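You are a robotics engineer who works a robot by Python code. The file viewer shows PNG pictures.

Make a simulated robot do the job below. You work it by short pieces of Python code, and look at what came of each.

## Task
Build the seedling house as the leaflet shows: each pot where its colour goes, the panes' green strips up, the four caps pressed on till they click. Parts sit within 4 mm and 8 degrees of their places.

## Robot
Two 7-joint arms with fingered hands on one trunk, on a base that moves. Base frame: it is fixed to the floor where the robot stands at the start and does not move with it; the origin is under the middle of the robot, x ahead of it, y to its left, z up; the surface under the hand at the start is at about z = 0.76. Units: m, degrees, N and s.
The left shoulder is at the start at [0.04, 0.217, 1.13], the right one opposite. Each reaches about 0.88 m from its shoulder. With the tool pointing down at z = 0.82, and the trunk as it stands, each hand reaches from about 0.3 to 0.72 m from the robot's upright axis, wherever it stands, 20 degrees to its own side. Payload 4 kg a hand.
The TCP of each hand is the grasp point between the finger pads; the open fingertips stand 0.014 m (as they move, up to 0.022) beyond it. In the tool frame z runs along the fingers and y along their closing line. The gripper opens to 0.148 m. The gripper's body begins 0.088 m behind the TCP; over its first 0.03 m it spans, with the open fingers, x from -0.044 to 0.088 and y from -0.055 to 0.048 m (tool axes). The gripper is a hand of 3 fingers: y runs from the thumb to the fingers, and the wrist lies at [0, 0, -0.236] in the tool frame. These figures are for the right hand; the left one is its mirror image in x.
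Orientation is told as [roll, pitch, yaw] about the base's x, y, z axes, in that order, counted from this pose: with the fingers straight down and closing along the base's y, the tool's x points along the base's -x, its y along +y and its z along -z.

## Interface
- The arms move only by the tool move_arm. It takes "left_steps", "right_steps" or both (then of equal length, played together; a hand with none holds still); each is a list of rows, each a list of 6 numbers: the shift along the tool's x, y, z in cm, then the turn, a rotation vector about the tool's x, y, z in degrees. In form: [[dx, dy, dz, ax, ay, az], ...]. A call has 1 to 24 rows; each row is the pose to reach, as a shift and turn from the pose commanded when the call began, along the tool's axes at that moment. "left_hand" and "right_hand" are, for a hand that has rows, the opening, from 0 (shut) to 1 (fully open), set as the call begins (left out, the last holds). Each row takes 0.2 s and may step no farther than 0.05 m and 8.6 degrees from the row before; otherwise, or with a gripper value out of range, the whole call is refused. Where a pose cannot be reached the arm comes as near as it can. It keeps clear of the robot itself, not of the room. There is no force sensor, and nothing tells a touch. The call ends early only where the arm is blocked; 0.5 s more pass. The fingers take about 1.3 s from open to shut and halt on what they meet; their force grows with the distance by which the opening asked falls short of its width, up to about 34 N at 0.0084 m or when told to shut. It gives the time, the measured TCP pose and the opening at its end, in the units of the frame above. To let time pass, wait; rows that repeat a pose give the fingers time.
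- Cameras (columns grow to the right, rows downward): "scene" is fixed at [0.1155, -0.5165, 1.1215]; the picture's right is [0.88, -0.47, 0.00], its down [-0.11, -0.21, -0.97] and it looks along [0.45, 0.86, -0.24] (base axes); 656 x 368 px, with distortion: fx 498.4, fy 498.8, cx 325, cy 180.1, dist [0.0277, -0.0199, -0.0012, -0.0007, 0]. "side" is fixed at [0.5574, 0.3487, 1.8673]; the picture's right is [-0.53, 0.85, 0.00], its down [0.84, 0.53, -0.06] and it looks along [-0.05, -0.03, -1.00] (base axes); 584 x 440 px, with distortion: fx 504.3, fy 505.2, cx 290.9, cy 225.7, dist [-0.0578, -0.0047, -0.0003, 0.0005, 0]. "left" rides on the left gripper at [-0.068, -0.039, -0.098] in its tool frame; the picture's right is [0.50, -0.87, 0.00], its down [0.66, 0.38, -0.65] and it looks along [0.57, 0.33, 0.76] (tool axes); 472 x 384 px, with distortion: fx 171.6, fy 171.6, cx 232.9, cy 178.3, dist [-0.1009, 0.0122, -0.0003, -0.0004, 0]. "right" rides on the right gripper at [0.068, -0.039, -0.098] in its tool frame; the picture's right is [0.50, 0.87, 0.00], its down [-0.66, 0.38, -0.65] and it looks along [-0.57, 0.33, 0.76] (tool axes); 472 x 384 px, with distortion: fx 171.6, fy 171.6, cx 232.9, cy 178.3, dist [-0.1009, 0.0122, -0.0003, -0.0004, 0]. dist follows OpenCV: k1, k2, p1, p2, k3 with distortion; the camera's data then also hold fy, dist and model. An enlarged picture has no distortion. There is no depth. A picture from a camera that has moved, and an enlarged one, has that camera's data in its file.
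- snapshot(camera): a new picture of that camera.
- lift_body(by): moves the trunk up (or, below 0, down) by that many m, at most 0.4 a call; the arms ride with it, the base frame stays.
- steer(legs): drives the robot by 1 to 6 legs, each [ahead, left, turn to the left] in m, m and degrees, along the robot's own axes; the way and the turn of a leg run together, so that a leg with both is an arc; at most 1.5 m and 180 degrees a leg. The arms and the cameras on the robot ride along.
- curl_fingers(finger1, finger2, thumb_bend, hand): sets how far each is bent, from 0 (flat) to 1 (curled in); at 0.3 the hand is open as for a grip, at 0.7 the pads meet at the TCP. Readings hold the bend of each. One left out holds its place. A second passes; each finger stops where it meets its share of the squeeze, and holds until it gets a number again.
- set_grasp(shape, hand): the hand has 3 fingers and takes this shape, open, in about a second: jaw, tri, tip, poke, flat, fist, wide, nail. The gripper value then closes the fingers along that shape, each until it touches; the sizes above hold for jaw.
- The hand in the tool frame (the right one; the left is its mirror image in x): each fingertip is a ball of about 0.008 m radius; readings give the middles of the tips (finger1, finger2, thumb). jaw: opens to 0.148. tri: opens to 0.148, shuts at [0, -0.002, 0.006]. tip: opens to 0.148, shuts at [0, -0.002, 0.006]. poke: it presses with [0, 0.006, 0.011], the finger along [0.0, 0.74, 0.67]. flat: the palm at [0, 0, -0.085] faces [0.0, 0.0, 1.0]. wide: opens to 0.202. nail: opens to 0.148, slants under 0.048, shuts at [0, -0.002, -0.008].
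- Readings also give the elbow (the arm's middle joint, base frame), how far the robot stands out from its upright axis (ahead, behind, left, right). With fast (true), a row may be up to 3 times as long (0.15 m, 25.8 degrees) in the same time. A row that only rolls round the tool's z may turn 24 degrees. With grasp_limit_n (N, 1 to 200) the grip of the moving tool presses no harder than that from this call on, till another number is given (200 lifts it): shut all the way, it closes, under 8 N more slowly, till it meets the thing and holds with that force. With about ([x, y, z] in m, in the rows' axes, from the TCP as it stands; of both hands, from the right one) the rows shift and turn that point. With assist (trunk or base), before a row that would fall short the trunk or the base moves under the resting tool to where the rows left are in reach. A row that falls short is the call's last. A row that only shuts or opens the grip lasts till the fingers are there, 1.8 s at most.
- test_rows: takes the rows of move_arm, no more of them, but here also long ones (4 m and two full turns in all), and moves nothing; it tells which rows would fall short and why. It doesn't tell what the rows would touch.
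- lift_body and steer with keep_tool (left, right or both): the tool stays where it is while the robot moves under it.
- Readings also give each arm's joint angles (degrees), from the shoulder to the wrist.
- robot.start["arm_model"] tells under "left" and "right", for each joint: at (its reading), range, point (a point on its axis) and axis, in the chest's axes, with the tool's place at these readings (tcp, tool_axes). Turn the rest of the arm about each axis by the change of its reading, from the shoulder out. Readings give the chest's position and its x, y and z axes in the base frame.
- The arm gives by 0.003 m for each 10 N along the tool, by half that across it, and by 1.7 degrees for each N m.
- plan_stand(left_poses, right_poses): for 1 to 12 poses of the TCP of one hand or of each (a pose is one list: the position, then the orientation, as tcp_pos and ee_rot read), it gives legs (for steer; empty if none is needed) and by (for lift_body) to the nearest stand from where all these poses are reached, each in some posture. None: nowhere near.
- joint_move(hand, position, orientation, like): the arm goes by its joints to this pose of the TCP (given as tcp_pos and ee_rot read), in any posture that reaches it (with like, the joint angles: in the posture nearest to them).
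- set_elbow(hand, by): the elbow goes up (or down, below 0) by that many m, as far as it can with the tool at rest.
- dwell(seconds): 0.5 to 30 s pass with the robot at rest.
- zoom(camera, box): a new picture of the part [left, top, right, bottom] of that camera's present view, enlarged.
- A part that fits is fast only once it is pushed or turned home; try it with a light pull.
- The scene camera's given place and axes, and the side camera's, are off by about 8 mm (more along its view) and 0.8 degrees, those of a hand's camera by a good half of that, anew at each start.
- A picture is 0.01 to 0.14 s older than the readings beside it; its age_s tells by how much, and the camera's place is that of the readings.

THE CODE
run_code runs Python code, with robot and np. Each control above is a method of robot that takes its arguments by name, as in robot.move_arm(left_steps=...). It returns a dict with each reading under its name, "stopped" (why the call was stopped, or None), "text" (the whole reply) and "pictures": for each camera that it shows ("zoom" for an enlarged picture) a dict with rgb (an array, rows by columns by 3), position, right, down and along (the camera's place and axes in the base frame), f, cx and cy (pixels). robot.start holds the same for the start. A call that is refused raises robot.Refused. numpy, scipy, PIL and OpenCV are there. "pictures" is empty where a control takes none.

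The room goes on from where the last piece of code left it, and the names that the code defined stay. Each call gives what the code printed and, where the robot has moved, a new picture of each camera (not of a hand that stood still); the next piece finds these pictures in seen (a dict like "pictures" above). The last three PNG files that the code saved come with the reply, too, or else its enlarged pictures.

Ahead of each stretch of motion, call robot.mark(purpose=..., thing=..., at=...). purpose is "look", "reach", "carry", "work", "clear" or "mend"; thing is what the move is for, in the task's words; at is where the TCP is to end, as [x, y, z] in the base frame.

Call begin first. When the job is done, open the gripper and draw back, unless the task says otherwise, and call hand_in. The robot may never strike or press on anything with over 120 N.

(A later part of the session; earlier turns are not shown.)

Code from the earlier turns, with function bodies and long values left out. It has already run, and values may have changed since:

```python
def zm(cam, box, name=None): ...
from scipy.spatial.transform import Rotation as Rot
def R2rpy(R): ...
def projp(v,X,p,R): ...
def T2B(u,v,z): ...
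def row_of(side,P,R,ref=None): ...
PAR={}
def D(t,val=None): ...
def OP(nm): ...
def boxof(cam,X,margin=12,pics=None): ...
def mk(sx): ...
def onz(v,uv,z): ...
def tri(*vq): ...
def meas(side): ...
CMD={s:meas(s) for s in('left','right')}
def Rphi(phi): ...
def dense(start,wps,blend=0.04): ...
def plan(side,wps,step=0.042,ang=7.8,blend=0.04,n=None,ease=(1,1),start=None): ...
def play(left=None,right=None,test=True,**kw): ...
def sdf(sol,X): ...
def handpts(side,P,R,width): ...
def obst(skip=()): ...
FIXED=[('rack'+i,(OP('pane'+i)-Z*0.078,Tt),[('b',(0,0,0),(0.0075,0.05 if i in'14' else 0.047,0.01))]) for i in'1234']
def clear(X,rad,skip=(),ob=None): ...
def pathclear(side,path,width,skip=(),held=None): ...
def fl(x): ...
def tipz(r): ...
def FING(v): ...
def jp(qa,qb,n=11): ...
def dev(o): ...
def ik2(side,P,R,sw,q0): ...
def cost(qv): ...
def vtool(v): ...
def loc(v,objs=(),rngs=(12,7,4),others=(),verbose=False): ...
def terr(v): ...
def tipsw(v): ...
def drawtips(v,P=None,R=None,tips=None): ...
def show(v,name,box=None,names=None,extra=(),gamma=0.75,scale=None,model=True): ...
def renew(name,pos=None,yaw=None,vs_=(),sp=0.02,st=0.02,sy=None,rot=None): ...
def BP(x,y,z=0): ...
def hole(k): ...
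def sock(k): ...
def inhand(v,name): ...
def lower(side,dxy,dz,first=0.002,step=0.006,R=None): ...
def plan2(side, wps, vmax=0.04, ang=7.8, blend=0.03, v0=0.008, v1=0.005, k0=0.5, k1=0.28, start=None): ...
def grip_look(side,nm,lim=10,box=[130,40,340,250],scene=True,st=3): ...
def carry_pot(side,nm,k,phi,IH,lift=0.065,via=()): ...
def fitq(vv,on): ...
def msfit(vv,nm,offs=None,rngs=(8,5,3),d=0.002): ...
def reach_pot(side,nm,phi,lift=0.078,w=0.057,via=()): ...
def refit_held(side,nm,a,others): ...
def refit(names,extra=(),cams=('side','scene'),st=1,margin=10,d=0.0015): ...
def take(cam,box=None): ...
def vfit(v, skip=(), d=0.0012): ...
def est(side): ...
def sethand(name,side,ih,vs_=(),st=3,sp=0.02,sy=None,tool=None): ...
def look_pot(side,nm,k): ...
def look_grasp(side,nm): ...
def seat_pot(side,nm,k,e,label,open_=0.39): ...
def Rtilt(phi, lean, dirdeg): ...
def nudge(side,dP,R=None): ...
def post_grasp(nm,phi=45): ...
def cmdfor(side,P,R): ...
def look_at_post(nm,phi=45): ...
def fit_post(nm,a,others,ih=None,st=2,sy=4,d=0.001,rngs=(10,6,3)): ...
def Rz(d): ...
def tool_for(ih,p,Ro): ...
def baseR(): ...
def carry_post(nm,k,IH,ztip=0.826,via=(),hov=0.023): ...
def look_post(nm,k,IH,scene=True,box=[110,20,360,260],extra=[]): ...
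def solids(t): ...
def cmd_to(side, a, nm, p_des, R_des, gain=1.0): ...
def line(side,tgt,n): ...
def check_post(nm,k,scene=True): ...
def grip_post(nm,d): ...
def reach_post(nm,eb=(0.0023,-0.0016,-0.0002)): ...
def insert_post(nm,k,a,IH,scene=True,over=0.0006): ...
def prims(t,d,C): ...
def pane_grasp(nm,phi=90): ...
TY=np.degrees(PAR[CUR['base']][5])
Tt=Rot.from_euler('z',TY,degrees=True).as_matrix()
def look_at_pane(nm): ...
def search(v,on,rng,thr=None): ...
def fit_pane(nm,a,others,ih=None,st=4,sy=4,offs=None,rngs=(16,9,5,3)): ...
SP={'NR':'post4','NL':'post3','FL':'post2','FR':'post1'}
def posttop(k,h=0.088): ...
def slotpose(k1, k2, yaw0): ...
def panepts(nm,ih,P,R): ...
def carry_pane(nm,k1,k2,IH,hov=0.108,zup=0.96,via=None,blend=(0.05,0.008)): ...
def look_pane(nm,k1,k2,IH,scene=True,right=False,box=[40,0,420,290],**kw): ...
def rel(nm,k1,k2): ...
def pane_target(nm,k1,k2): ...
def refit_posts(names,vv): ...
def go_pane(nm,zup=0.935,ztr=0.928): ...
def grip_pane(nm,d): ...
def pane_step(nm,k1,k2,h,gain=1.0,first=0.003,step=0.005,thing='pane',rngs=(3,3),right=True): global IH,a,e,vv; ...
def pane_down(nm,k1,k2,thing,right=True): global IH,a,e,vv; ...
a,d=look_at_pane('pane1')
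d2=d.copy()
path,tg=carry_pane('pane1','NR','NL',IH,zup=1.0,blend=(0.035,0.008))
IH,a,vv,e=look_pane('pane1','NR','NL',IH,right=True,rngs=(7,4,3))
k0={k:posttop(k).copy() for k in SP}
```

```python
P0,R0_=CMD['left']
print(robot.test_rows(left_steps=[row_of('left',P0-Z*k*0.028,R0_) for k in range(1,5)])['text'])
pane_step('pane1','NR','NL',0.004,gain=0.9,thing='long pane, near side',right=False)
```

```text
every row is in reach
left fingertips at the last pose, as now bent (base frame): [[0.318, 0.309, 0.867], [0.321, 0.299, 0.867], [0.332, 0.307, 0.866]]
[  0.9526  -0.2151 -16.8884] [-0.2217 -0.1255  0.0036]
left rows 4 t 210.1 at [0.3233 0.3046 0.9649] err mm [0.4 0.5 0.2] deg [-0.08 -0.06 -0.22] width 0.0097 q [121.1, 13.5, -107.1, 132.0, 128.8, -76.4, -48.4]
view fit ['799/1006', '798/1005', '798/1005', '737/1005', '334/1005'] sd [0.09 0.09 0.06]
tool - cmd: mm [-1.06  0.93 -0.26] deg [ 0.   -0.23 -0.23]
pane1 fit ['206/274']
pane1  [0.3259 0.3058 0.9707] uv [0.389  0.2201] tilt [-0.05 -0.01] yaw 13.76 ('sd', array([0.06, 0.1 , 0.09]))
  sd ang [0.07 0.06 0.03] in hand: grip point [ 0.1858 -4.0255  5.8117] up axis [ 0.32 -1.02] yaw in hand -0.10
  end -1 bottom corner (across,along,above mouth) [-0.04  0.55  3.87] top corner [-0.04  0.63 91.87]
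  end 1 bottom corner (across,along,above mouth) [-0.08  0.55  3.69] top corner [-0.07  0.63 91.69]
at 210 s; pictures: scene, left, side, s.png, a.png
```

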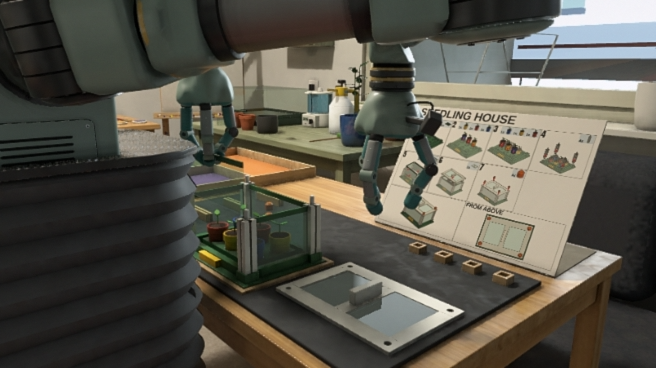

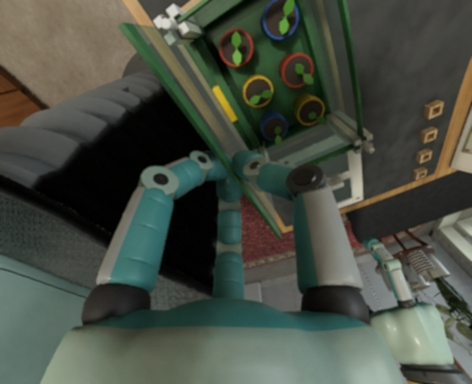

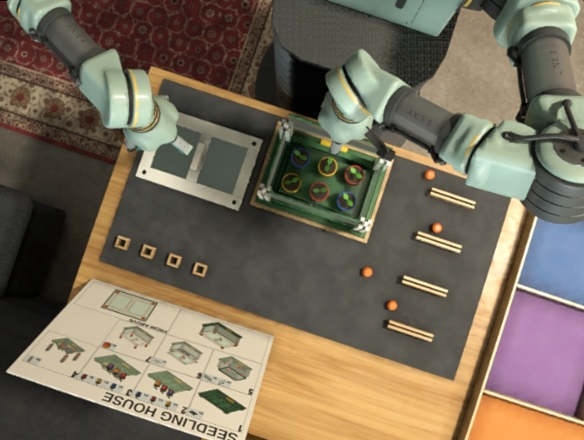

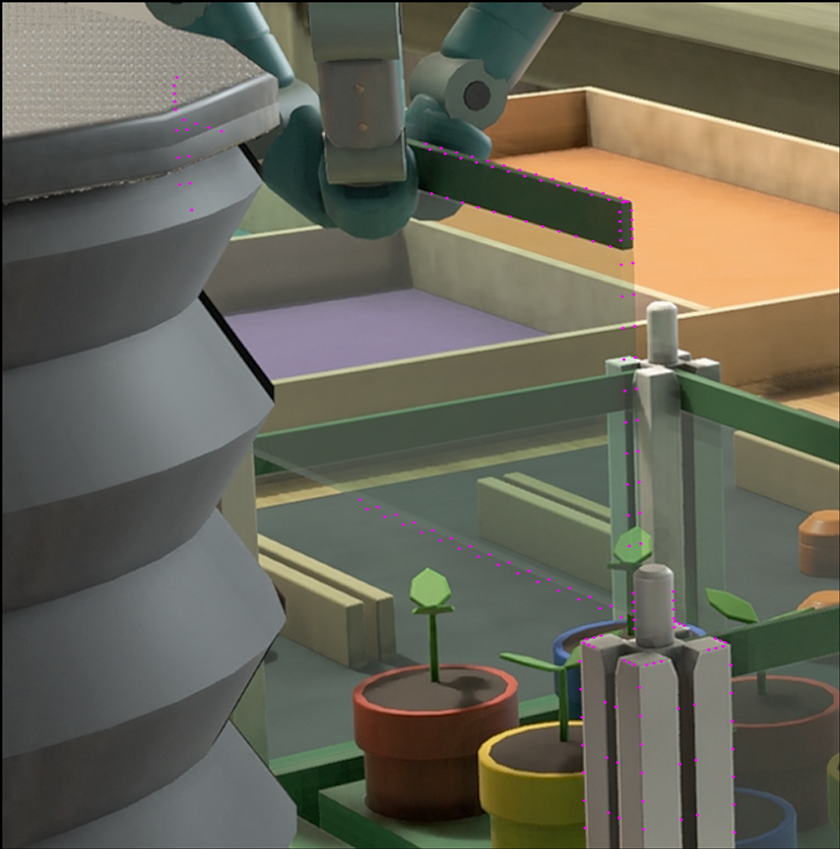

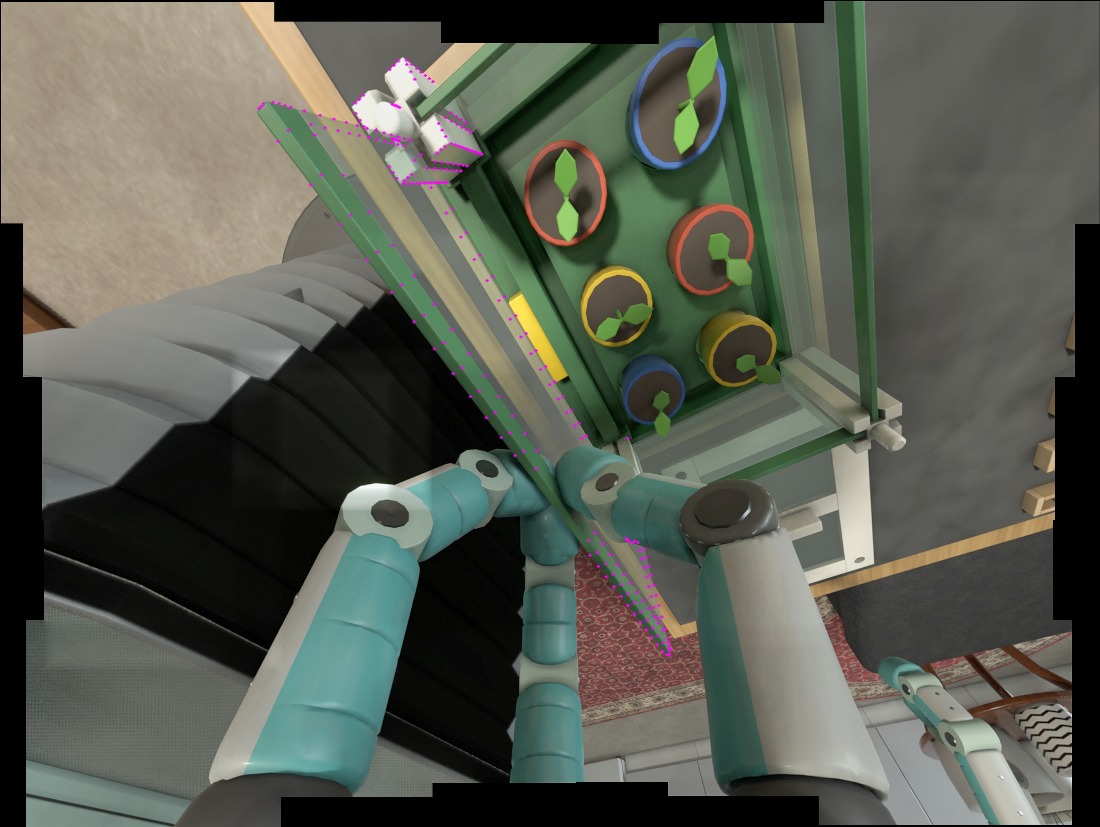

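```python
pane_step('pane1','NR','NL',-0.010,gain=0.7,first=0.0015,step=0.004,thing='long pane, near side',right=False)
zm('left',boxof('left',[posttop('NL',0.09),posttop('NL',0.07)],28),'z2.png')
```

```text
[  0.2023  -0.5957 -13.7784] [ 0.0507  0.0089 -0.0104]
left rows 5 t 211.5 at [0.3239 0.3039 0.9514] err mm [0.8 0.2 0.5] deg [-0.09 -0.19 -0.25] width 0.0097 q [119.5, 12.9, -108.1, 132.5, 125.9, -75.8, -47.0]
view fit ['797/1006', '797/1005', '796/1006', '411/1008', '242/1011'] sd [0.08 0.08 0.06]
tool - cmd: mm [-1.06  0.46  0.5 ] deg [-0.05 -0.26 -0.28]
pane1 fit ['187/251']
pane1  [0.3261 0.3049 0.9578] uv [0.3889 0.2191] tilt [-0.01 -0.1 ] yaw 13.68 ('sd', array([0.07, 0.11, 0.1 ]))
  sd ang [0.08 0.06 0.04] in hand: grip point [ 0.2491 -4.0742  5.7072] up axis [ 0.35 -0.95] yaw in hand -0.13
  end -1 bottom corner (across,along,above mouth) [-0.08 -0.38 -9.09] top corner [-0.22 -0.33 78.91]
  end 1 bottom corner (across,along,above mouth) [ 0.16 -0.38 -9.19] top corner [ 0.02 -0.33 78.81]
Traceback (most recent call last):
  File "code117", line 2, in <module>
    zm('left',boxof('left',[posttop('NL',0.09),posttop('NL',0.07)],28),'z2.png')
    ~~^^^^^^^^^^^^^^^^^^^^^^^^^^^^^^^^^^^^^^^^^^^^^^^^^^^^^^^^^^^^^^^^^^^^^^^^^^
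  File "code1", line 6, in zm
    r = robot.zoom(camera=cam, box=box)
Refused: -4.476826123510108 is not a number from 0 to 384
at 211 s; pictures: scene, left, side, s.png, a.png
```

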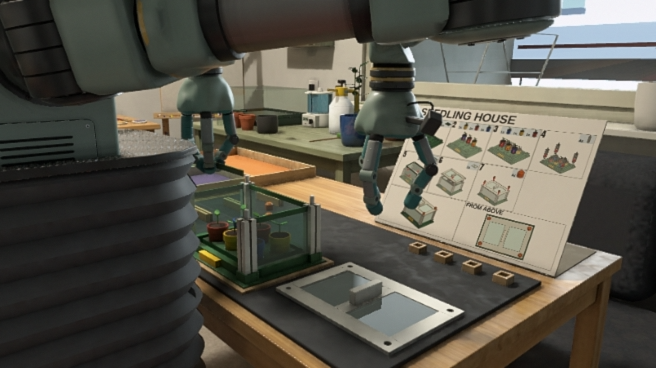

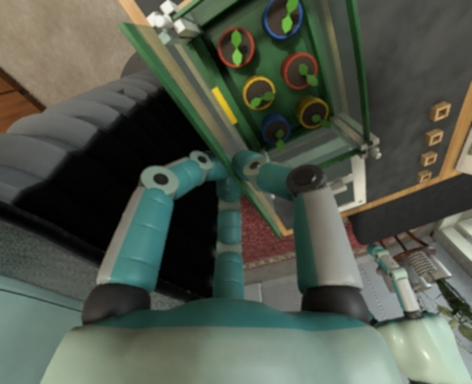

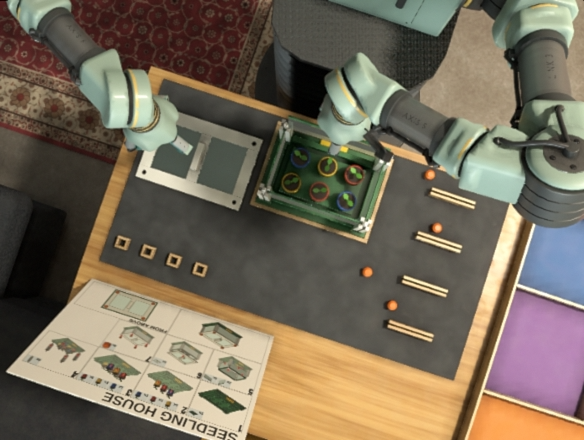

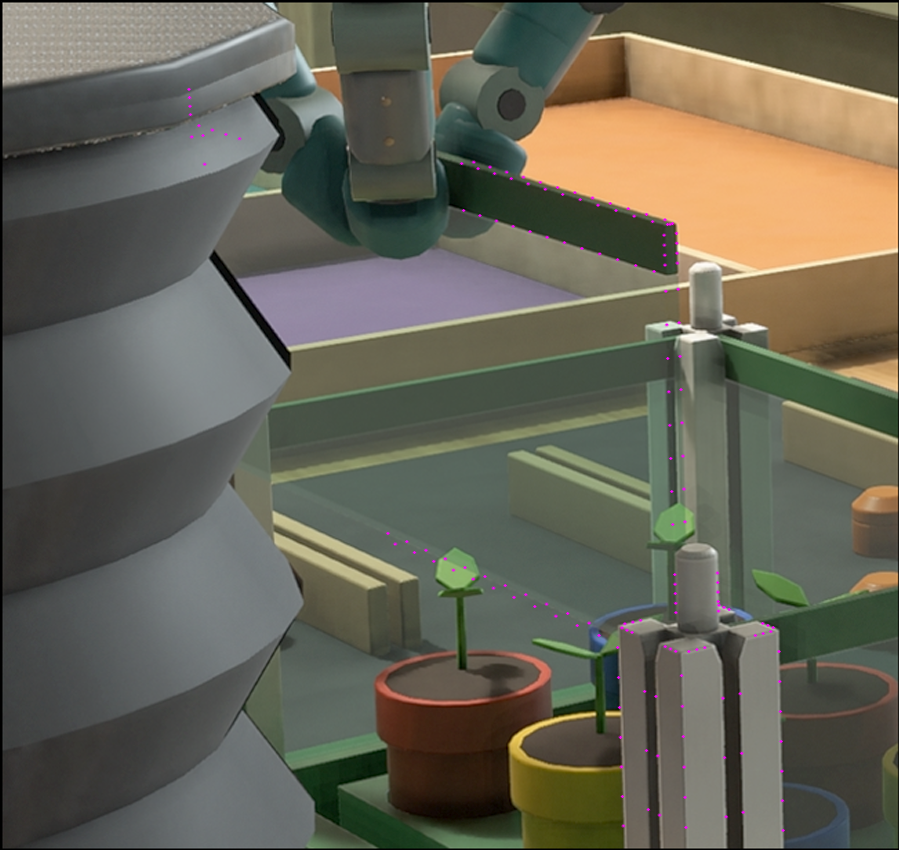

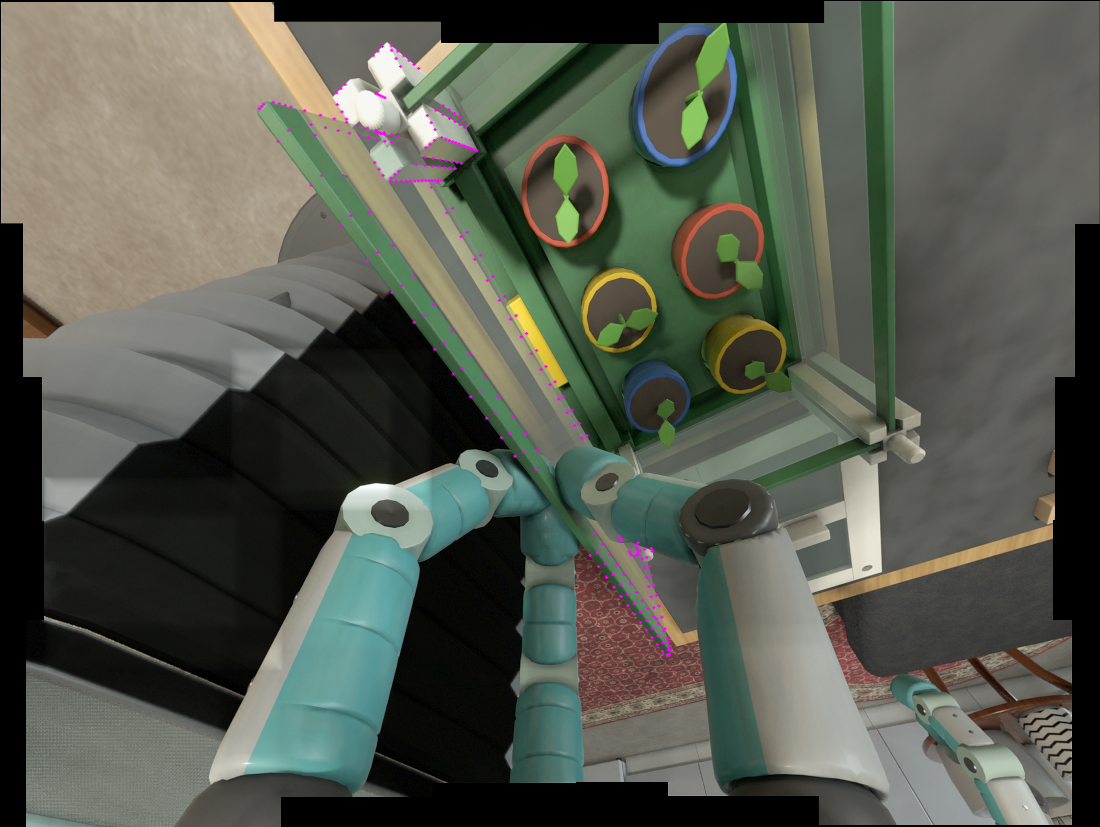

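```python
pane_down('pane1','NR','NL','long pane, near side',right=False)
```

```text
[  0.0087   0.3427 -79.5525] [0.0068 0.0968 0.0699]
9 (0.0115, 'yelB')
left rows 9 t 213.6 at [0.3229 0.3036 0.8724] err mm [-0.2 -0.3  1.1] deg [-0.15 -0.15  0.13] width 0.0097 q [108.7, 10.3, -115.0, 133.2, 109.2, -73.9, -39.4]
view fit ['638/820', '637/819', '637/819', '228/829', '221/829'] sd [0.06 0.06 0.05]
tool - cmd: mm [-1.01  0.22  0.5 ] deg [-0.15 -0.28  0.15]
pane1 fit ['92/100']
pane1  [0.3261 0.3049 0.8782] uv [0.3889 0.2192] tilt [ 0.19 -0.23] yaw 13.87 ('sd', array([1.21, 4.85, 0.21]))
  sd ang [0.24 0.52 0.1 ] in hand: grip point [ 0.1906 -4.0519  5.7034] up axis [ 0.57 -0.67] yaw in hand -0.43
  end -1 bottom corner (across,along,above mouth) [  0.51  -0.09 -88.92] top corner [ 0.11 -0.29 -0.92]
  end 1 bottom corner (across,along,above mouth) [  0.08  -0.09 -88.46] top corner [-0.33 -0.29 -0.46]
at 214 s; pictures: scene, left, side, s.png, a.png
```

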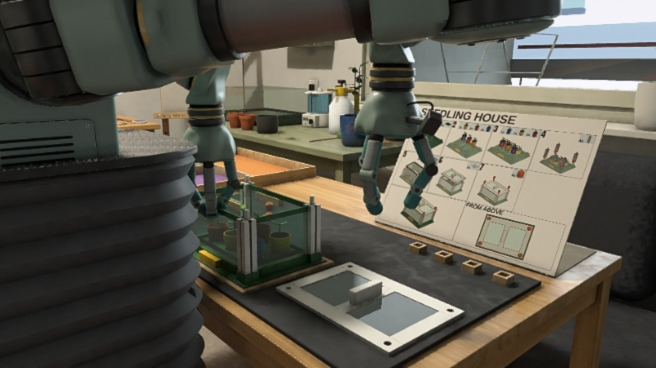

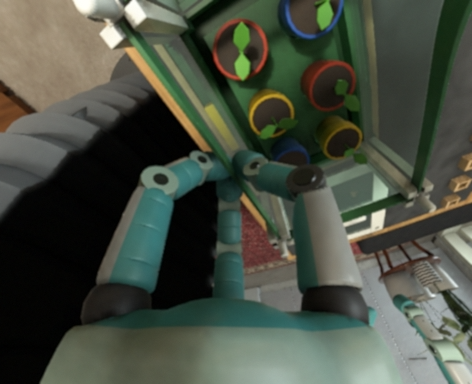

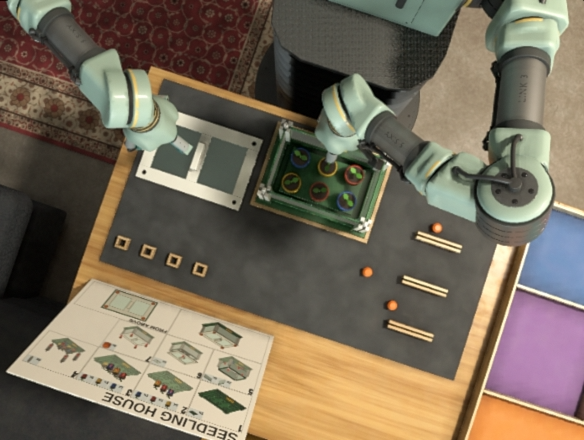

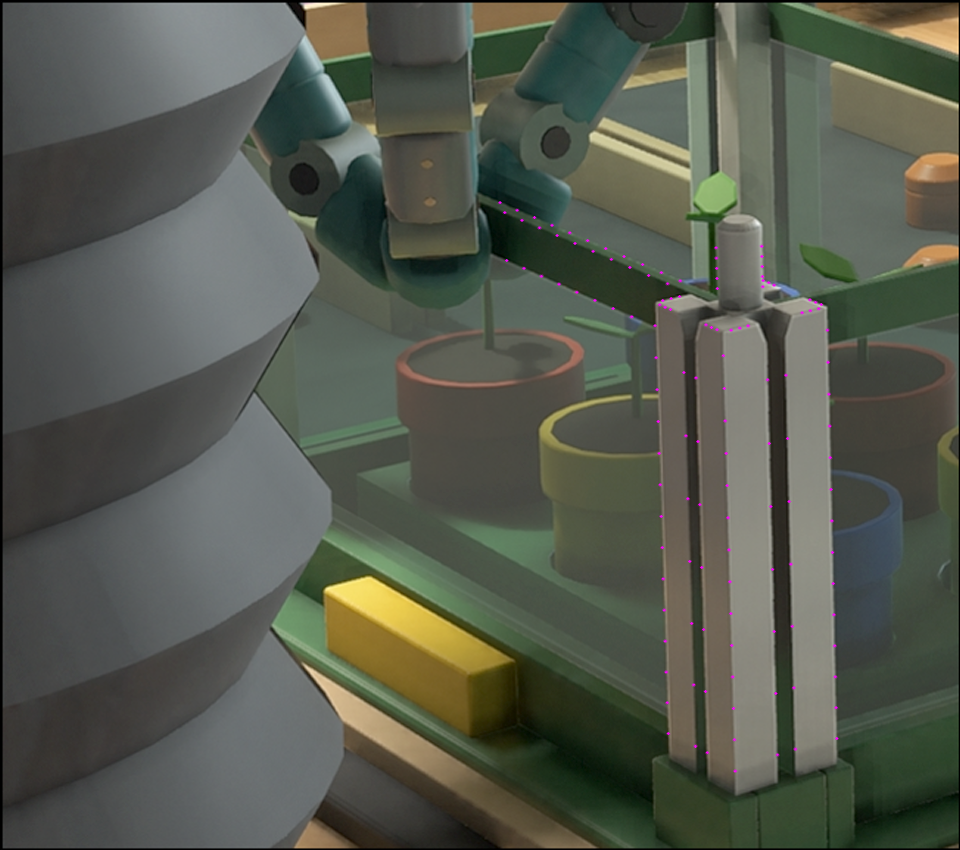

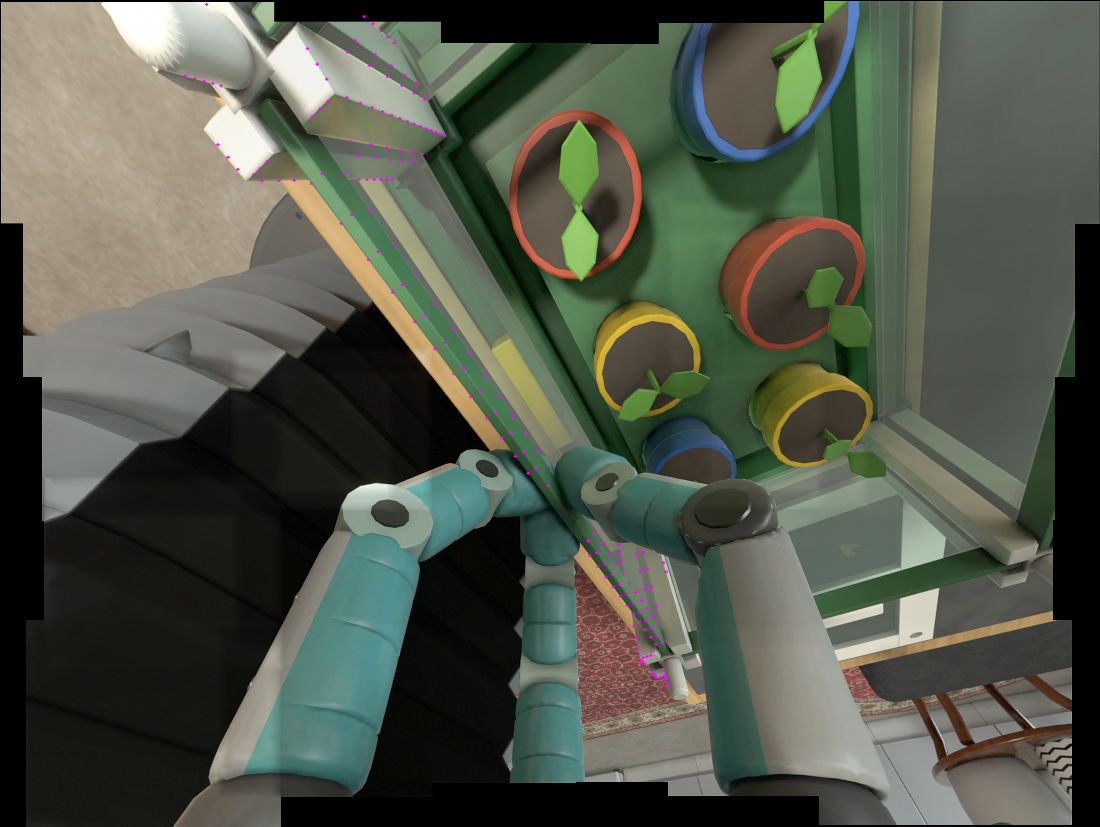

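```python
p,Ro=opose(PAR[CUR['roof']]); print(p,Tt.T@p,np.degrees(PAR[CUR['roof']][3:]),D('roof'))
zm('scene',[335,265,400,315],'z1.png')
zm('scene',[455,165,545,265],'z2.png')
r_=take('right',boxof('right',[p+Ro@[x,y,0] for x in(-0.085,0.085) for y in(-0.125,0.125)],10)); vfit(r_,d=0.002); show(r_,'r.png',None,['roof'])
```

```text
[0.4916 0.0643 0.7728] [ 0.4929 -0.0538  0.7728] [ 0.003   0.0022 13.6963] {'a': np.float64(0.08207607977030926), 'b': np.float64(0.12010288350451402), 'ha': np.float64(0.06811214697795072), 'hb': np.float64(0.10515375648974606), 'hr': np.float64(0.0052239144136677585), 't': np.float64(0.0054822714803731895), 'ga': np.float64(0.03), 'gb': np.float64(0.007), 'gh': np.float64(0.022)}
view fit ['117/153', '117/153', '114/153', '67/158', '58/151'] sd [0.37 0.32 0.11]
at 214 s; pictures: z1.png, z2.png, r.png
```

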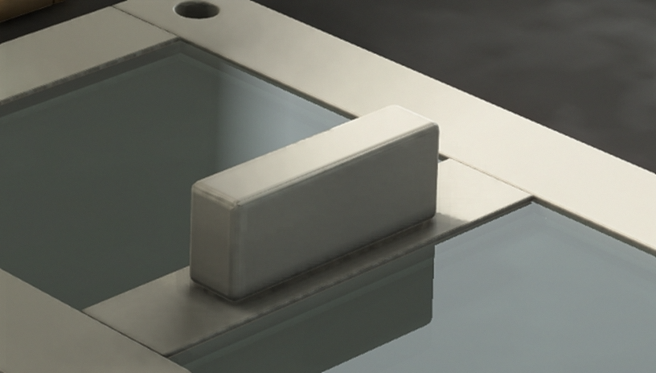

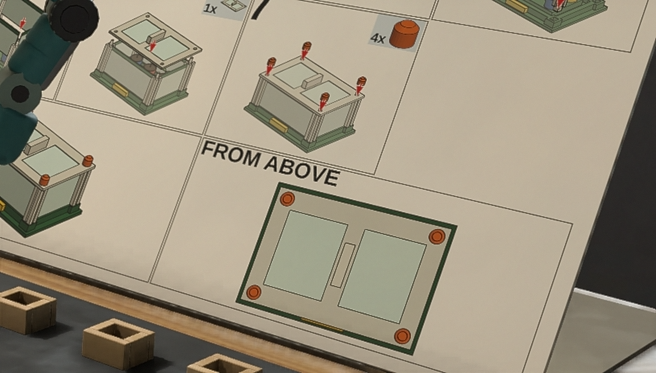

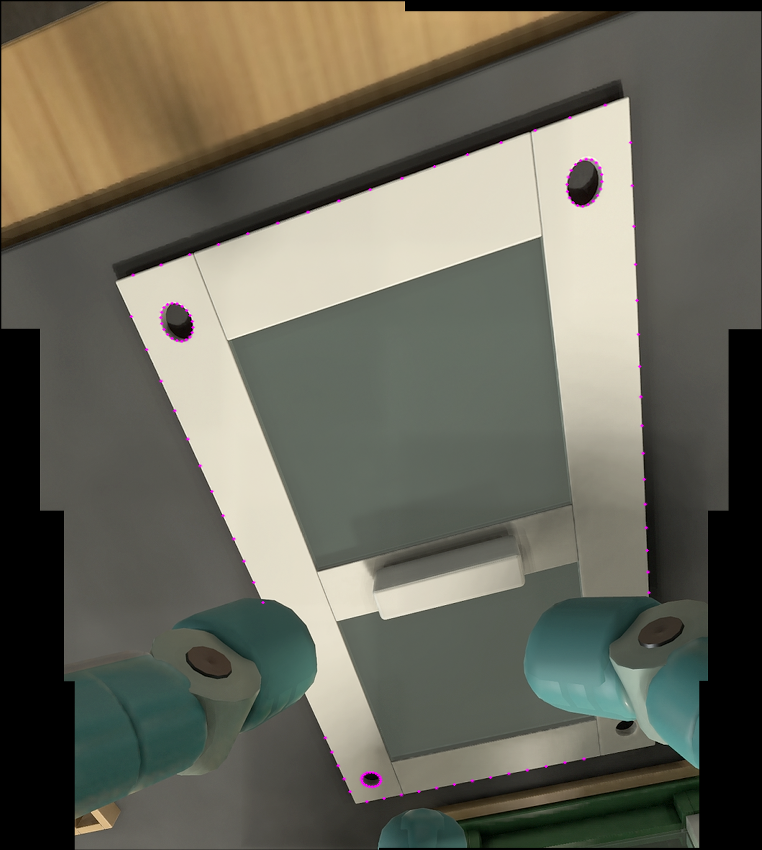

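```python
def boxpts(ga,gb,gh,n=14):
    p,Ro=opose(PAR[CUR['roof']]); t=np.linspace(-1,1,n)[:,None]; o=[]
    for s in(-1,1):
        for z in(0,gh):
            o.append(np.c_[t*ga,0*t+s*gb,0*t+z]); o.append(np.c_[0*t[::3]+s*ga,t[::3]*gb,0*t[::3]+z])
        for s2 in(-1,1): o.append(np.c_[0*t[::2]+s*ga,0*t[::2]+s2*gb,(t[::2]+1)/2*gh])
    return np.vstack(o)@Ro.T+p
X=boxpts(0.03,0.007,0.022)
s_=take('scene',boxof('scene',X,8)); Cw,Rc=vpose(s_)
show(s_,'s.png',None,[],extra=[(projp(s_,X,Cw,Rc),(255,0,255))])
h_=take('right',boxof('right',X,14)); 
Cw,Rc=vpose(r_)
show(r_,'r.png',None,[],extra=[(projp(r_,X,Cw,Rc),(255,0,255))])
```

```text
at 214 s; pictures: s.png, r.png
```

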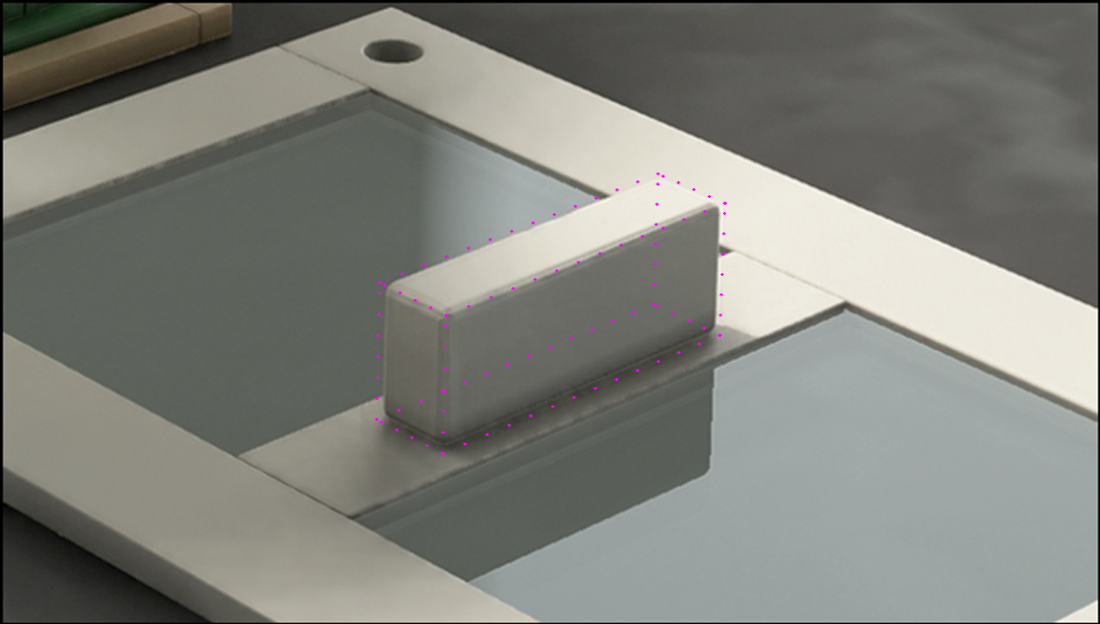

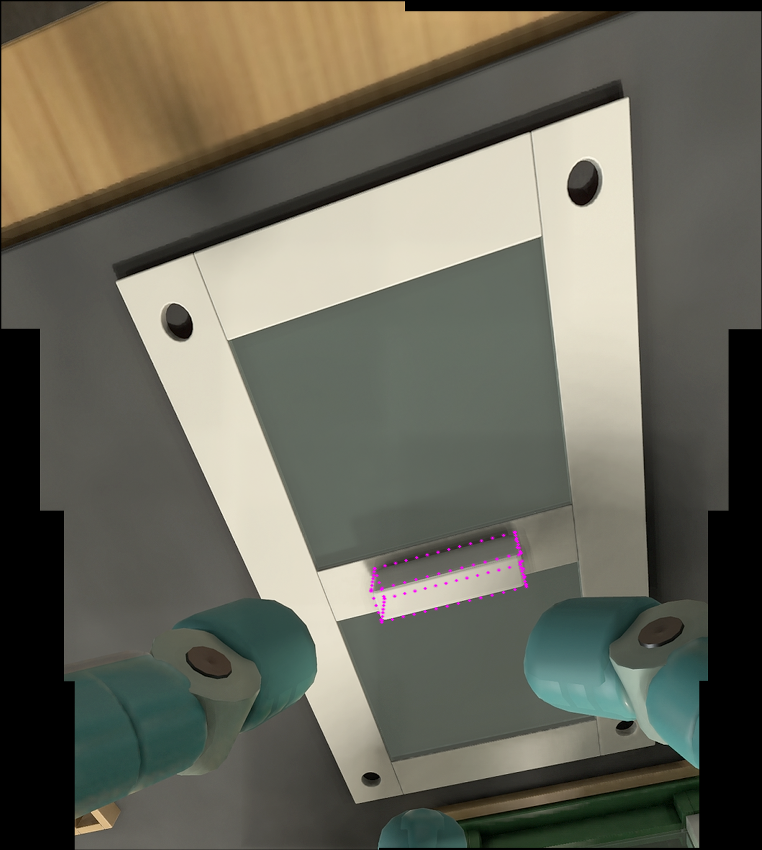

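```python
print([(o[0],(Tt.T@o[1][0]).round(4),o[2]) for o in FIXED])
print(D('cap'),D('post'))
for nm in ['cap1','cap2','cap3','cap4']:
    p=OP(nm); print(nm,(Tt.T@p).round(4),[(ph,pathclear('left',[(p+Z*(0.011+0.006),Rphi(ph))],0.028,[nm,'mat'])) for ph in range(45,196,15)])
```

```text
[('rack1', array([0.4026, 0.5009, 0.7762]), [('b', (0, 0, 0), (0.0075, 0.05, 0.01))]), ('rack2', array([0.503 , 0.5008, 0.7763]), [('b', (0, 0, 0), (0.0075, 0.047, 0.01))]), ('rack3', array([0.6034, 0.5009, 0.7762]), [('b', (0, 0, 0), (0.0075, 0.047, 0.01))]), ('rack4', array([0.704 , 0.5012, 0.7763]), [('b', (0, 0, 0), (0.0075, 0.05, 0.01))])]
{'r': np.float64(0.009874700597236857), 'hs': np.float64(0.014418990131798747), 'rt': np.float64(0.005666111492640125), 'h': np.float64(0.018187504829980942)} {'w': np.float64(0.011088919404348424), 's': np.float64(0.0019654666685517746), 'h': np.float64(0.0879273609772977), 'pr': np.float64(0.004046825321387989), 'ph': np.float64(0.10300000004992019), 'tw': np.float64(0.007072206871789993), 'tl': np.float64(0.01555289157195471)}
cap1 [0.3679 0.4382 0.7668] [(45, (0.0082, 'rack1')), (60, (0.0141, 'rack1')), (75, (0.0083, 'rack1')), (90, (0.0017, 'rack1')), (105, (-0.0059, 'rack1')), (120, (-0.0092, 'rack1')), (135, (-0.0053, 'rack1')), (150, (0.0007, 'rack1')), (165, (0.0082, 'rack1')), (180, (0.0141, 'rack1')), (195, (0.0083, 'rack1'))]
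cap2 [0.4739 0.4881 0.7667] [(45, (-0.0102, 'rack2')), (60, (-0.0128, 'rack2')), (75, (-0.0138, 'rack2')), (90, (-0.0139, 'rack2')), (105, (-0.0138, 'rack2')), (120, (-0.0128, 'rack2')), (135, (-0.0102, 'rack2')), (150, (-0.0046, 'rack2')), (165, (-0.0102, 'rack2')), (180, (-0.0128, 'rack2')), (195, (-0.0138, 'rack2'))]
cap3 [0.6124 0.3739 0.7668] [(45, (0.0241, 'post2')), (60, (0.0215, 'post2')), (75, (0.0277, 'post2')), (90, (0.0347, 'post2')), (105, (0.0358, 'post2')), (120, (0.0346, 'post2')), (135, (0.0336, 'cap4')), (150, (0.0328, 'cap4')), (165, (0.0241, 'post2')), (180, (0.0215, 'post2')), (195, (0.0277, 'post2'))]
cap4 [0.6634 0.447  0.7669] [(45, (0.014, 'rack4')), (60, (0.0092, 'rack4')), (75, (0.0017, 'rack4')), (90, (-0.0056, 'rack4')), (105, (-0.007, 'rack4')), (120, (-0.0046, 'rack4')), (135, (-0.0002, 'rack4')), (150, (0.0061, 'rack4')), (165, (0.014, 'rack4')), (180, (0.0092, 'rack4')), (195, (0.0017, 'rack4'))]
at 214 s; pictures: none, as the robot has not moved
```

```python
RY=-0.0048; RZ=0.012
def roof_grasp():
    p,Ro=opose(PAR[CUR['roof']]); R=Rot.from_euler('z',PAR[CUR['roof']][5]-np.radians(TY)).as_matrix()@Rphi(0); return p+Ro[:,2]*RZ-R@np.array([0,RY,0.006]),R
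CZ=0.011
def cap_grasp(nm,phi=150): return OP(nm)+Z*(CZ+0.006),Rphi(phi)
Pc,Rc=cmdfor('left',*cap_grasp('cap3')); P0,R0_=CMD['left']
pl=[(P0+Z*0.0003,R0_)]+plan2('left',[(np.r_[P0[:2],0.94],R0_),(np.r_[Pc[:2],0.94],Rc),(Pc+Z*0.04,Rc)],blend=[0.03,0.035],v0=0.003,k0=0.8,v1=0.008,k1=0.4,vmax=0.042)
print(len(pl),[pathclear('left',[p],0.033,['mat']) for p in pl])
Pr,Rr=cmdfor('right',*roof_grasp())
pr=plan2('right',[(Pr+Z*0.075,Rr),(Pr+Z*0.03,Rr)],blend=0.02,v0=0.006,k0=0.4,v1=0.006,k1=0.3,vmax=0.02,ang=5)
print(len(pr),[pathclear('right',[p],0.047,['mat']) for p in pr][-3:])
n=len(pl); pr2=pr+[pr[-1]]*(n-len(pr))
print(robot.test_rows(left_steps=[row_of('left',*p) for p in pl],right_steps=[row_of('right',*p) for p in pr2])['text'])
Pp=BP(0,0); Pp[2]=0.8853+RZ+0.006
print(robot.plan_stand(left_poses=[fl(cap_grasp('cap1')[0])+fl(R2rpy(Rphi(180))),fl(np.r_[sock('NL')[:2],0.90])+fl(R2rpy(Rphi(150))),fl(np.r_[sock('NR')[:2],0.90])+fl(R2rpy(Rphi(150))),fl(cap_grasp('cap4')[0])+fl(R2rpy(Rphi(165)))],right_poses=[fl(Pp)+fl(R2rpy(Rphi(0)))])['text'])
```

```text
18 [(0.0028, 'pane1'), (0.0028, 'pane1'), (0.0027, 'pane1'), (0.0136, 'pane1'), (0.0414, 'pane1'), (0.0454, 'pane1'), (0.0551, 'pane1'), (0.0482, 'post2'), (0.0303, 'post2'), (0.0314, 'post2'), (0.0313, 'post2'), (0.0487, 'post2'), (0.0604, 'post2'), (0.0496, 'post2'), (0.0385, 'post2'), (0.0328, 'post2'), (0.0324, 'post2'), (0.0273, 'cap3')]
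14 [(0.0267, 'roof'), (0.0187, 'roof'), (0.013, 'roof')]
every row is in reach
left fingertips at the last pose, as now bent (base frame): [[0.501, 0.506, 0.822], [0.511, 0.503, 0.822], [0.51, 0.517, 0.821]]
right fingertips at the last pose, as now bent (base frame): [[0.461, 0.076, 0.816], [0.514, 0.09, 0.816], [0.498, 0.038, 0.816]]
legs: [[0.0, 0.075, 0.0]]
by: 0.0
at 214 s; pictures: scene, side
```

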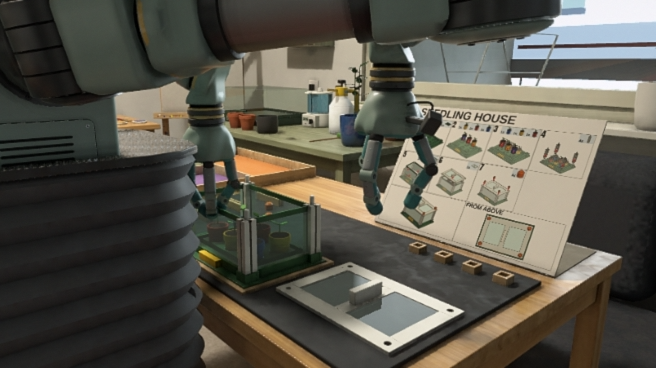

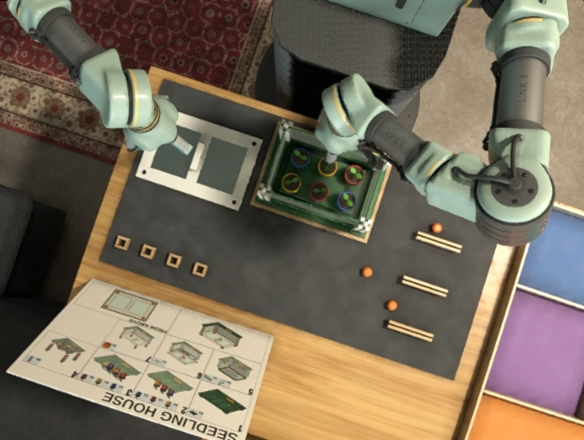

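```python
def PO(P,R,s): return fl(P+T2B(s,0,0)-T2B(0,0,0))+fl(R2rpy(R))
for s in (0.05,0.06,0.07):
    L=[PO(cap_grasp('cap1')[0],Rphi(180),s),PO(cap_grasp('cap1')[0]+Z*0.12,Rphi(180),s),PO(cap_grasp('cap2')[0],Rphi(150),s),PO(cap_grasp('cap4')[0],Rphi(165),s)]+[PO(np.r_[sock(k)[:2],0.90],Rphi(150),s) for k in SP]
    print(s,robot.plan_stand(left_poses=L,right_poses=[PO(Pp,Rphi(0),s),PO(Pp+Z*0.04,Rphi(0),s),PO(*roof_grasp(),s)])['text'])
print(robot.test_rows(right_steps=[row_of('right',Pr+Z*0.15,Rr),row_of('right',Pp+Z*0.04+T2B(0.06,0,0)-T2B(0,0,0),Rr),row_of('right',Pp+T2B(0.06,0,0)-T2B(0,0,0),Rr)])['text'])
```

```text
0.05 legs: []
by: 0.0
0.06 legs: []
by: -0.1
0.07 legs: [[0.0, 0.075, 0.0], [0.0, 0.0, -15.0]]
by: 0.1
every row is in reach
right fingertips at the last pose, as now bent (base frame): [[0.422, 0.344, 0.898], [0.474, 0.357, 0.898], [0.459, 0.305, 0.898]]
at 214 s; pictures: scene, side
```

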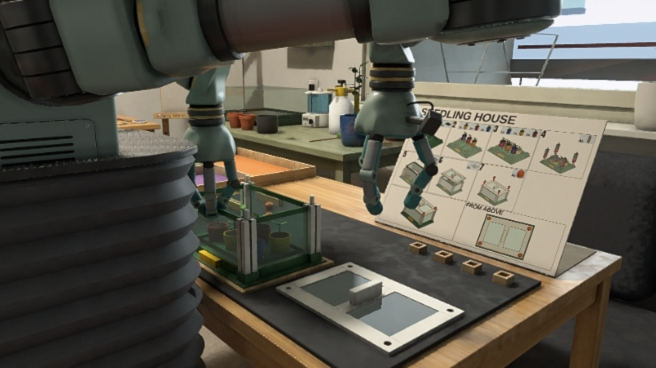

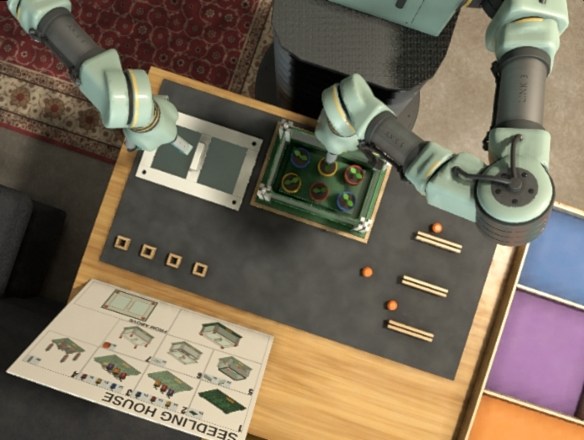

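```python
for s in (0.025,0.03,0.035,0.04,0.045,0.05,0.055,0.06):
    o=[]
    for nm,ps in [('cap1',[PO(cap_grasp('cap1')[0],Rphi(180),s),PO(cap_grasp('cap1')[0]+Z*0.11,Rphi(180),s)]),('cap4',[PO(cap_grasp('cap4')[0],Rphi(165),s),PO(cap_grasp('cap4')[0]+Z*0.15,Rphi(165),s)]),('NL',[PO(np.r_[sock('NL')[:2],0.90],Rphi(150),s)]),('FR',[PO(np.r_[sock('FR')[:2],0.90],Rphi(150),s)])]:
        t=robot.plan_stand(left_poses=ps); o.append((nm,t['text'].replace('\n',' ')))
    print(s,[x for x in o if x[1]!='legs: [] by: 0.0'])
```

```text
0.025 [('cap4', 'legs: [[0.0, 0.0, -15.0]] by: 0.0')]
0.03 [('cap4', 'legs: [[0.0, 0.0, -15.0]] by: 0.0')]
0.035 [('cap4', 'legs: [[0.0, 0.0, -15.0]] by: 0.0')]
0.04 [('cap4', 'legs: [[0.0, 0.0, -15.0]] by: 0.0'), ('FR', 'legs: [[0.0, -0.075, 0.0]] by: 0.0')]
0.045 [('cap4', 'legs: [[0.0, 0.0, -15.0]] by: 0.0'), ('FR', 'legs: [[0.0, -0.075, 0.0]] by: 0.0')]
0.05 [('cap4', 'legs: [[0.0, 0.0, -15.0]] by: 0.0'), ('FR', 'legs: [[0.0, -0.075, 0.0]] by: 0.0')]
0.055 [('cap4', 'legs: [[0.0, 0.0, -60.0]] by: -0.2'), ('FR', 'legs: [[0.0, -0.075, 0.0]] by: 0.0')]
0.06 [('cap4', 'legs: [[0.0, 0.075, 0.0], [0.0, 0.0, -60.0]] by: -0.2'), ('FR', 'legs: [[0.0, -0.075, 0.0]] by: 0.0')]
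at 214 s; pictures: scene, side
```

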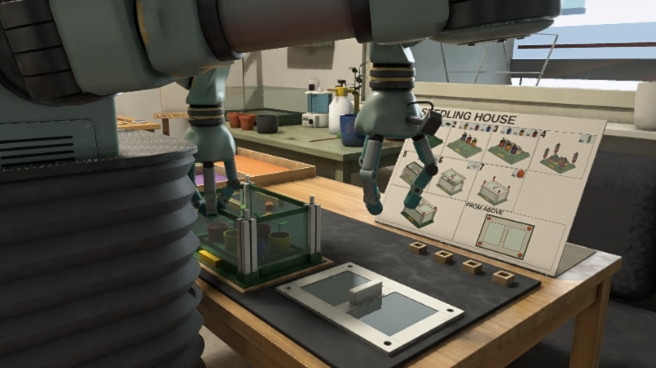

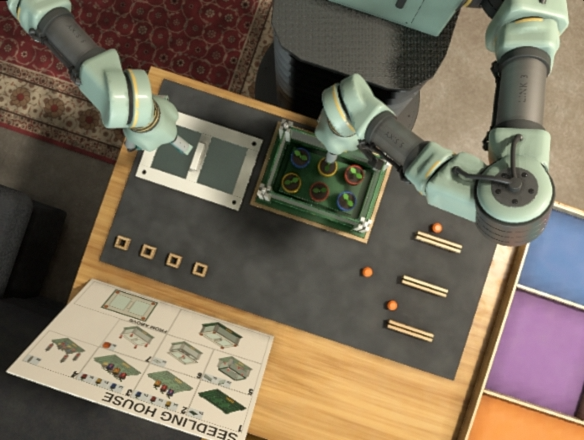

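```python
U=T2B(1,0,0)-T2B(0,0,0)
def route(s,seq):
    out=[(CMD['left'][0]+Z*0.07,CMD['left'][1])]; lab=['up']
    for nm,ph,k,ph2 in seq:
        P=cap_grasp(nm)[0]+U*s; Q=np.r_[sock(k)[:2],0.897]+U*s
        out+=[(np.r_[P[:2],0.93],Rphi(ph)),(P,Rphi(ph)),(np.r_[P[:2],0.935],Rphi(ph)),(np.r_[Q[:2],0.935],Rphi(ph2)),(Q,Rphi(ph2))]; lab+=[nm+' over',nm,nm+' up',k+' over',k]
    return out,lab
for s in (0.0,0.03,0.04,0.05,0.06):
    o,lab=route(s,[('cap3',150,'FR',150),('cap4',160,'FL',150),('cap1',170,'NL',150),('cap2',150,'NR',150)])
    t=robot.test_rows(left_steps=[row_of('left',*p) for p in o])['text']; print(s,t[:700],'\n')
print(list(enumerate(lab,1)))
print({k:(v if k!='joints' else '') for k,v in robot.start['arm_model']['left'].items()} if isinstance(robot.start['arm_model']['left'],dict) else robot.start['arm_model']['left'])
```

```text
0.0 left hand would fall short: row 12, 13, 14, 15 (row 12: joint 4 at its end (1 is at the shoulder); short by 0.021 m and 2.0 degrees; another posture of the arm reaches the last pose; with assist the robot looks for a place from which the rows are in reach)
left fingertips at the last pose, as now bent (base frame): [[0.346, 0.202, 0.894], [0.355, 0.199, 0.894], [0.354, 0.213, 0.893]] 

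0.03 every row is in reach
left fingertips at the last pose, as now bent (base frame): [[0.375, 0.209, 0.894], [0.384, 0.206, 0.894], [0.383, 0.22, 0.893]] 

0.04 every row is in reach
left fingertips at the last pose, as now bent (base frame): [[0.384, 0.211, 0.894], [0.394, 0.208, 0.894], [0.393, 0.222, 0.893]] 

0.05 every row is in reach
left fingertips at the last pose, as now bent (base frame): [[0.394, 0.214, 0.894], [0.404, 0.211, 0.894], [0.403, 0.225, 0.893]] 

0.06 every row is in reach
left fingertips at the last pose, as now bent (base frame): [[0.404, 0.216, 0.894], [0.413, 0.213, 0.894], [0.412, 0.227, 0.893]] 

[(1, 'up'), (2, 'cap3 over'), (3, 'cap3'), (4, 'cap3 up'), (5, 'FR over'), (6, 'FR'), (7, 'cap4 over'), (8, 'cap4'), (9, 'cap4 up'), (10, 'FL over'), (11, 'FL'), (12, 'cap1 over'), (13, 'cap1'), (14, 'cap1 up'), (15, 'NL over'), (16, 'NL'), (17, 'cap2 over'), (18, 'cap2'), (19, 'cap2 up'), (20, 'NR over'), (21, 'NR')]
{'at': [115.94, 18.94, 61.23, 108.36, -76.22, -122.87, -3.43], 'range': [[-66.0, 170.0], [-23.0, 147.0], [-147.0, 147.0], [2.0, 144.0], [-164.0, 164.0], [-164.0, 164.0], [-172.0, 172.0]], 'point': [[0.0353, 0.1285, 0.0011], [0.0353, 0.1987, 0.0023], [0.1283, 0.2335, 0.0485], [0.3313, 0.3395, 0.1661], [0.2879, 0.417, 0.1963], [0.1535, 0.5459, 0.2284], [0.1542, 0.5476, 0.1735]], 'axis': [[0.0001, -0.9999, -0.0158], [-0.4411, -0.0143, 0.8974], [-0.8489, -0.3179, -0.4223], [-0.2464, -0.4687, 0.8483], [0.7112, -0.682, -0.1702], [0.8586, 0.0343, 0.5115], [-0.0116, -0.0316, 0.9994]], 'slides': [False, False, False, False, False, False, False], 'tcp': [0.1563, 0.5533, -0.0071], 'tool_axes': [[-0.9999, 0.0019, -0.0116], [0.0015, 0.9995, 0.0317], [0.0116, 0.0316, -0.9994]]}
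at 214 s; pictures: scene, side
```

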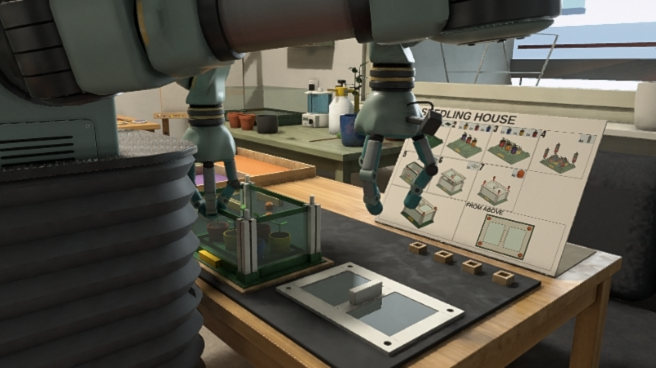

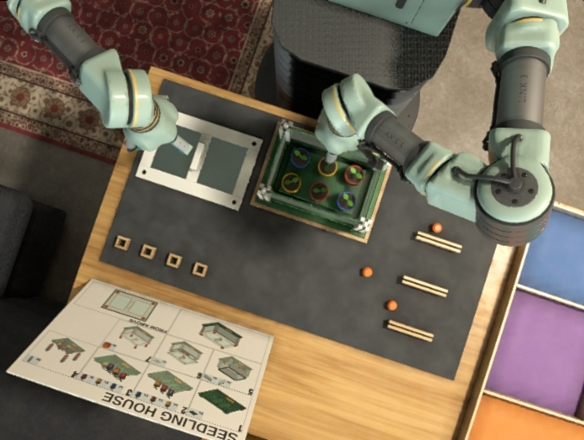

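```python
robot.mark(purpose='reach',thing='roof handle (right hand); left hand lets go of the pane and goes to a cap',at=fl(pr[-1][0]))
play(left=pl,right=pr,left_hand=0.22)
b=take('right',[60,0,420,290]); vfit(b); terr(b)
a=take('left',[40,0,420,290]); vfit(a); terr(a)
show(b,'r.png',None,['roof','base','post1','post4']); show(a,'a.png',None,['cap3','cap4','cap2','base','post2','post3'])
X=[posttop(k,h) for k in SP for h in (0.11,-0.02)]
s_=take('scene',boxof('scene',X,6)); show(s_,'s.png',None,['post1','post2','post3','post4'])
```

```text
left rows 18 t 217.7 at [0.5076 0.5061 0.8246] err mm [ 1.1 -1.4 -0. ] deg [-0.27  0.19  0.06] width 0.0328 q [103.1, 28.1, -125.6, 91.7, 121.9, -72.5, -42.8]
right rows 18 t 217.7 at [0.4897 0.0682 0.8213] err mm [-0.3 -0.4  0.5] deg [-0.05  0.13 -0.16] width 0.0471 q [81.4, 53.0, -94.9, 121.2, -130.5, 98.3, 129.2]
view fit ['355/547', '354/546', '353/548', '352/547', '345/546'] sd [0.1  0.08 0.04]
tool - cmd: mm [ 0.45 -0.46 -0.2 ] deg [ 0.01  0.13 -0.16]
view fit ['275/419', '273/422', '271/420', '205/412', '141/410'] sd [0.07 0.07 0.05]
tool - cmd: mm [ 0.17 -0.63  0.1 ] deg [-0.16  0.07  0.07]
at 218 s; pictures: scene, right, left, side, r.png, a.png, s.png
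```

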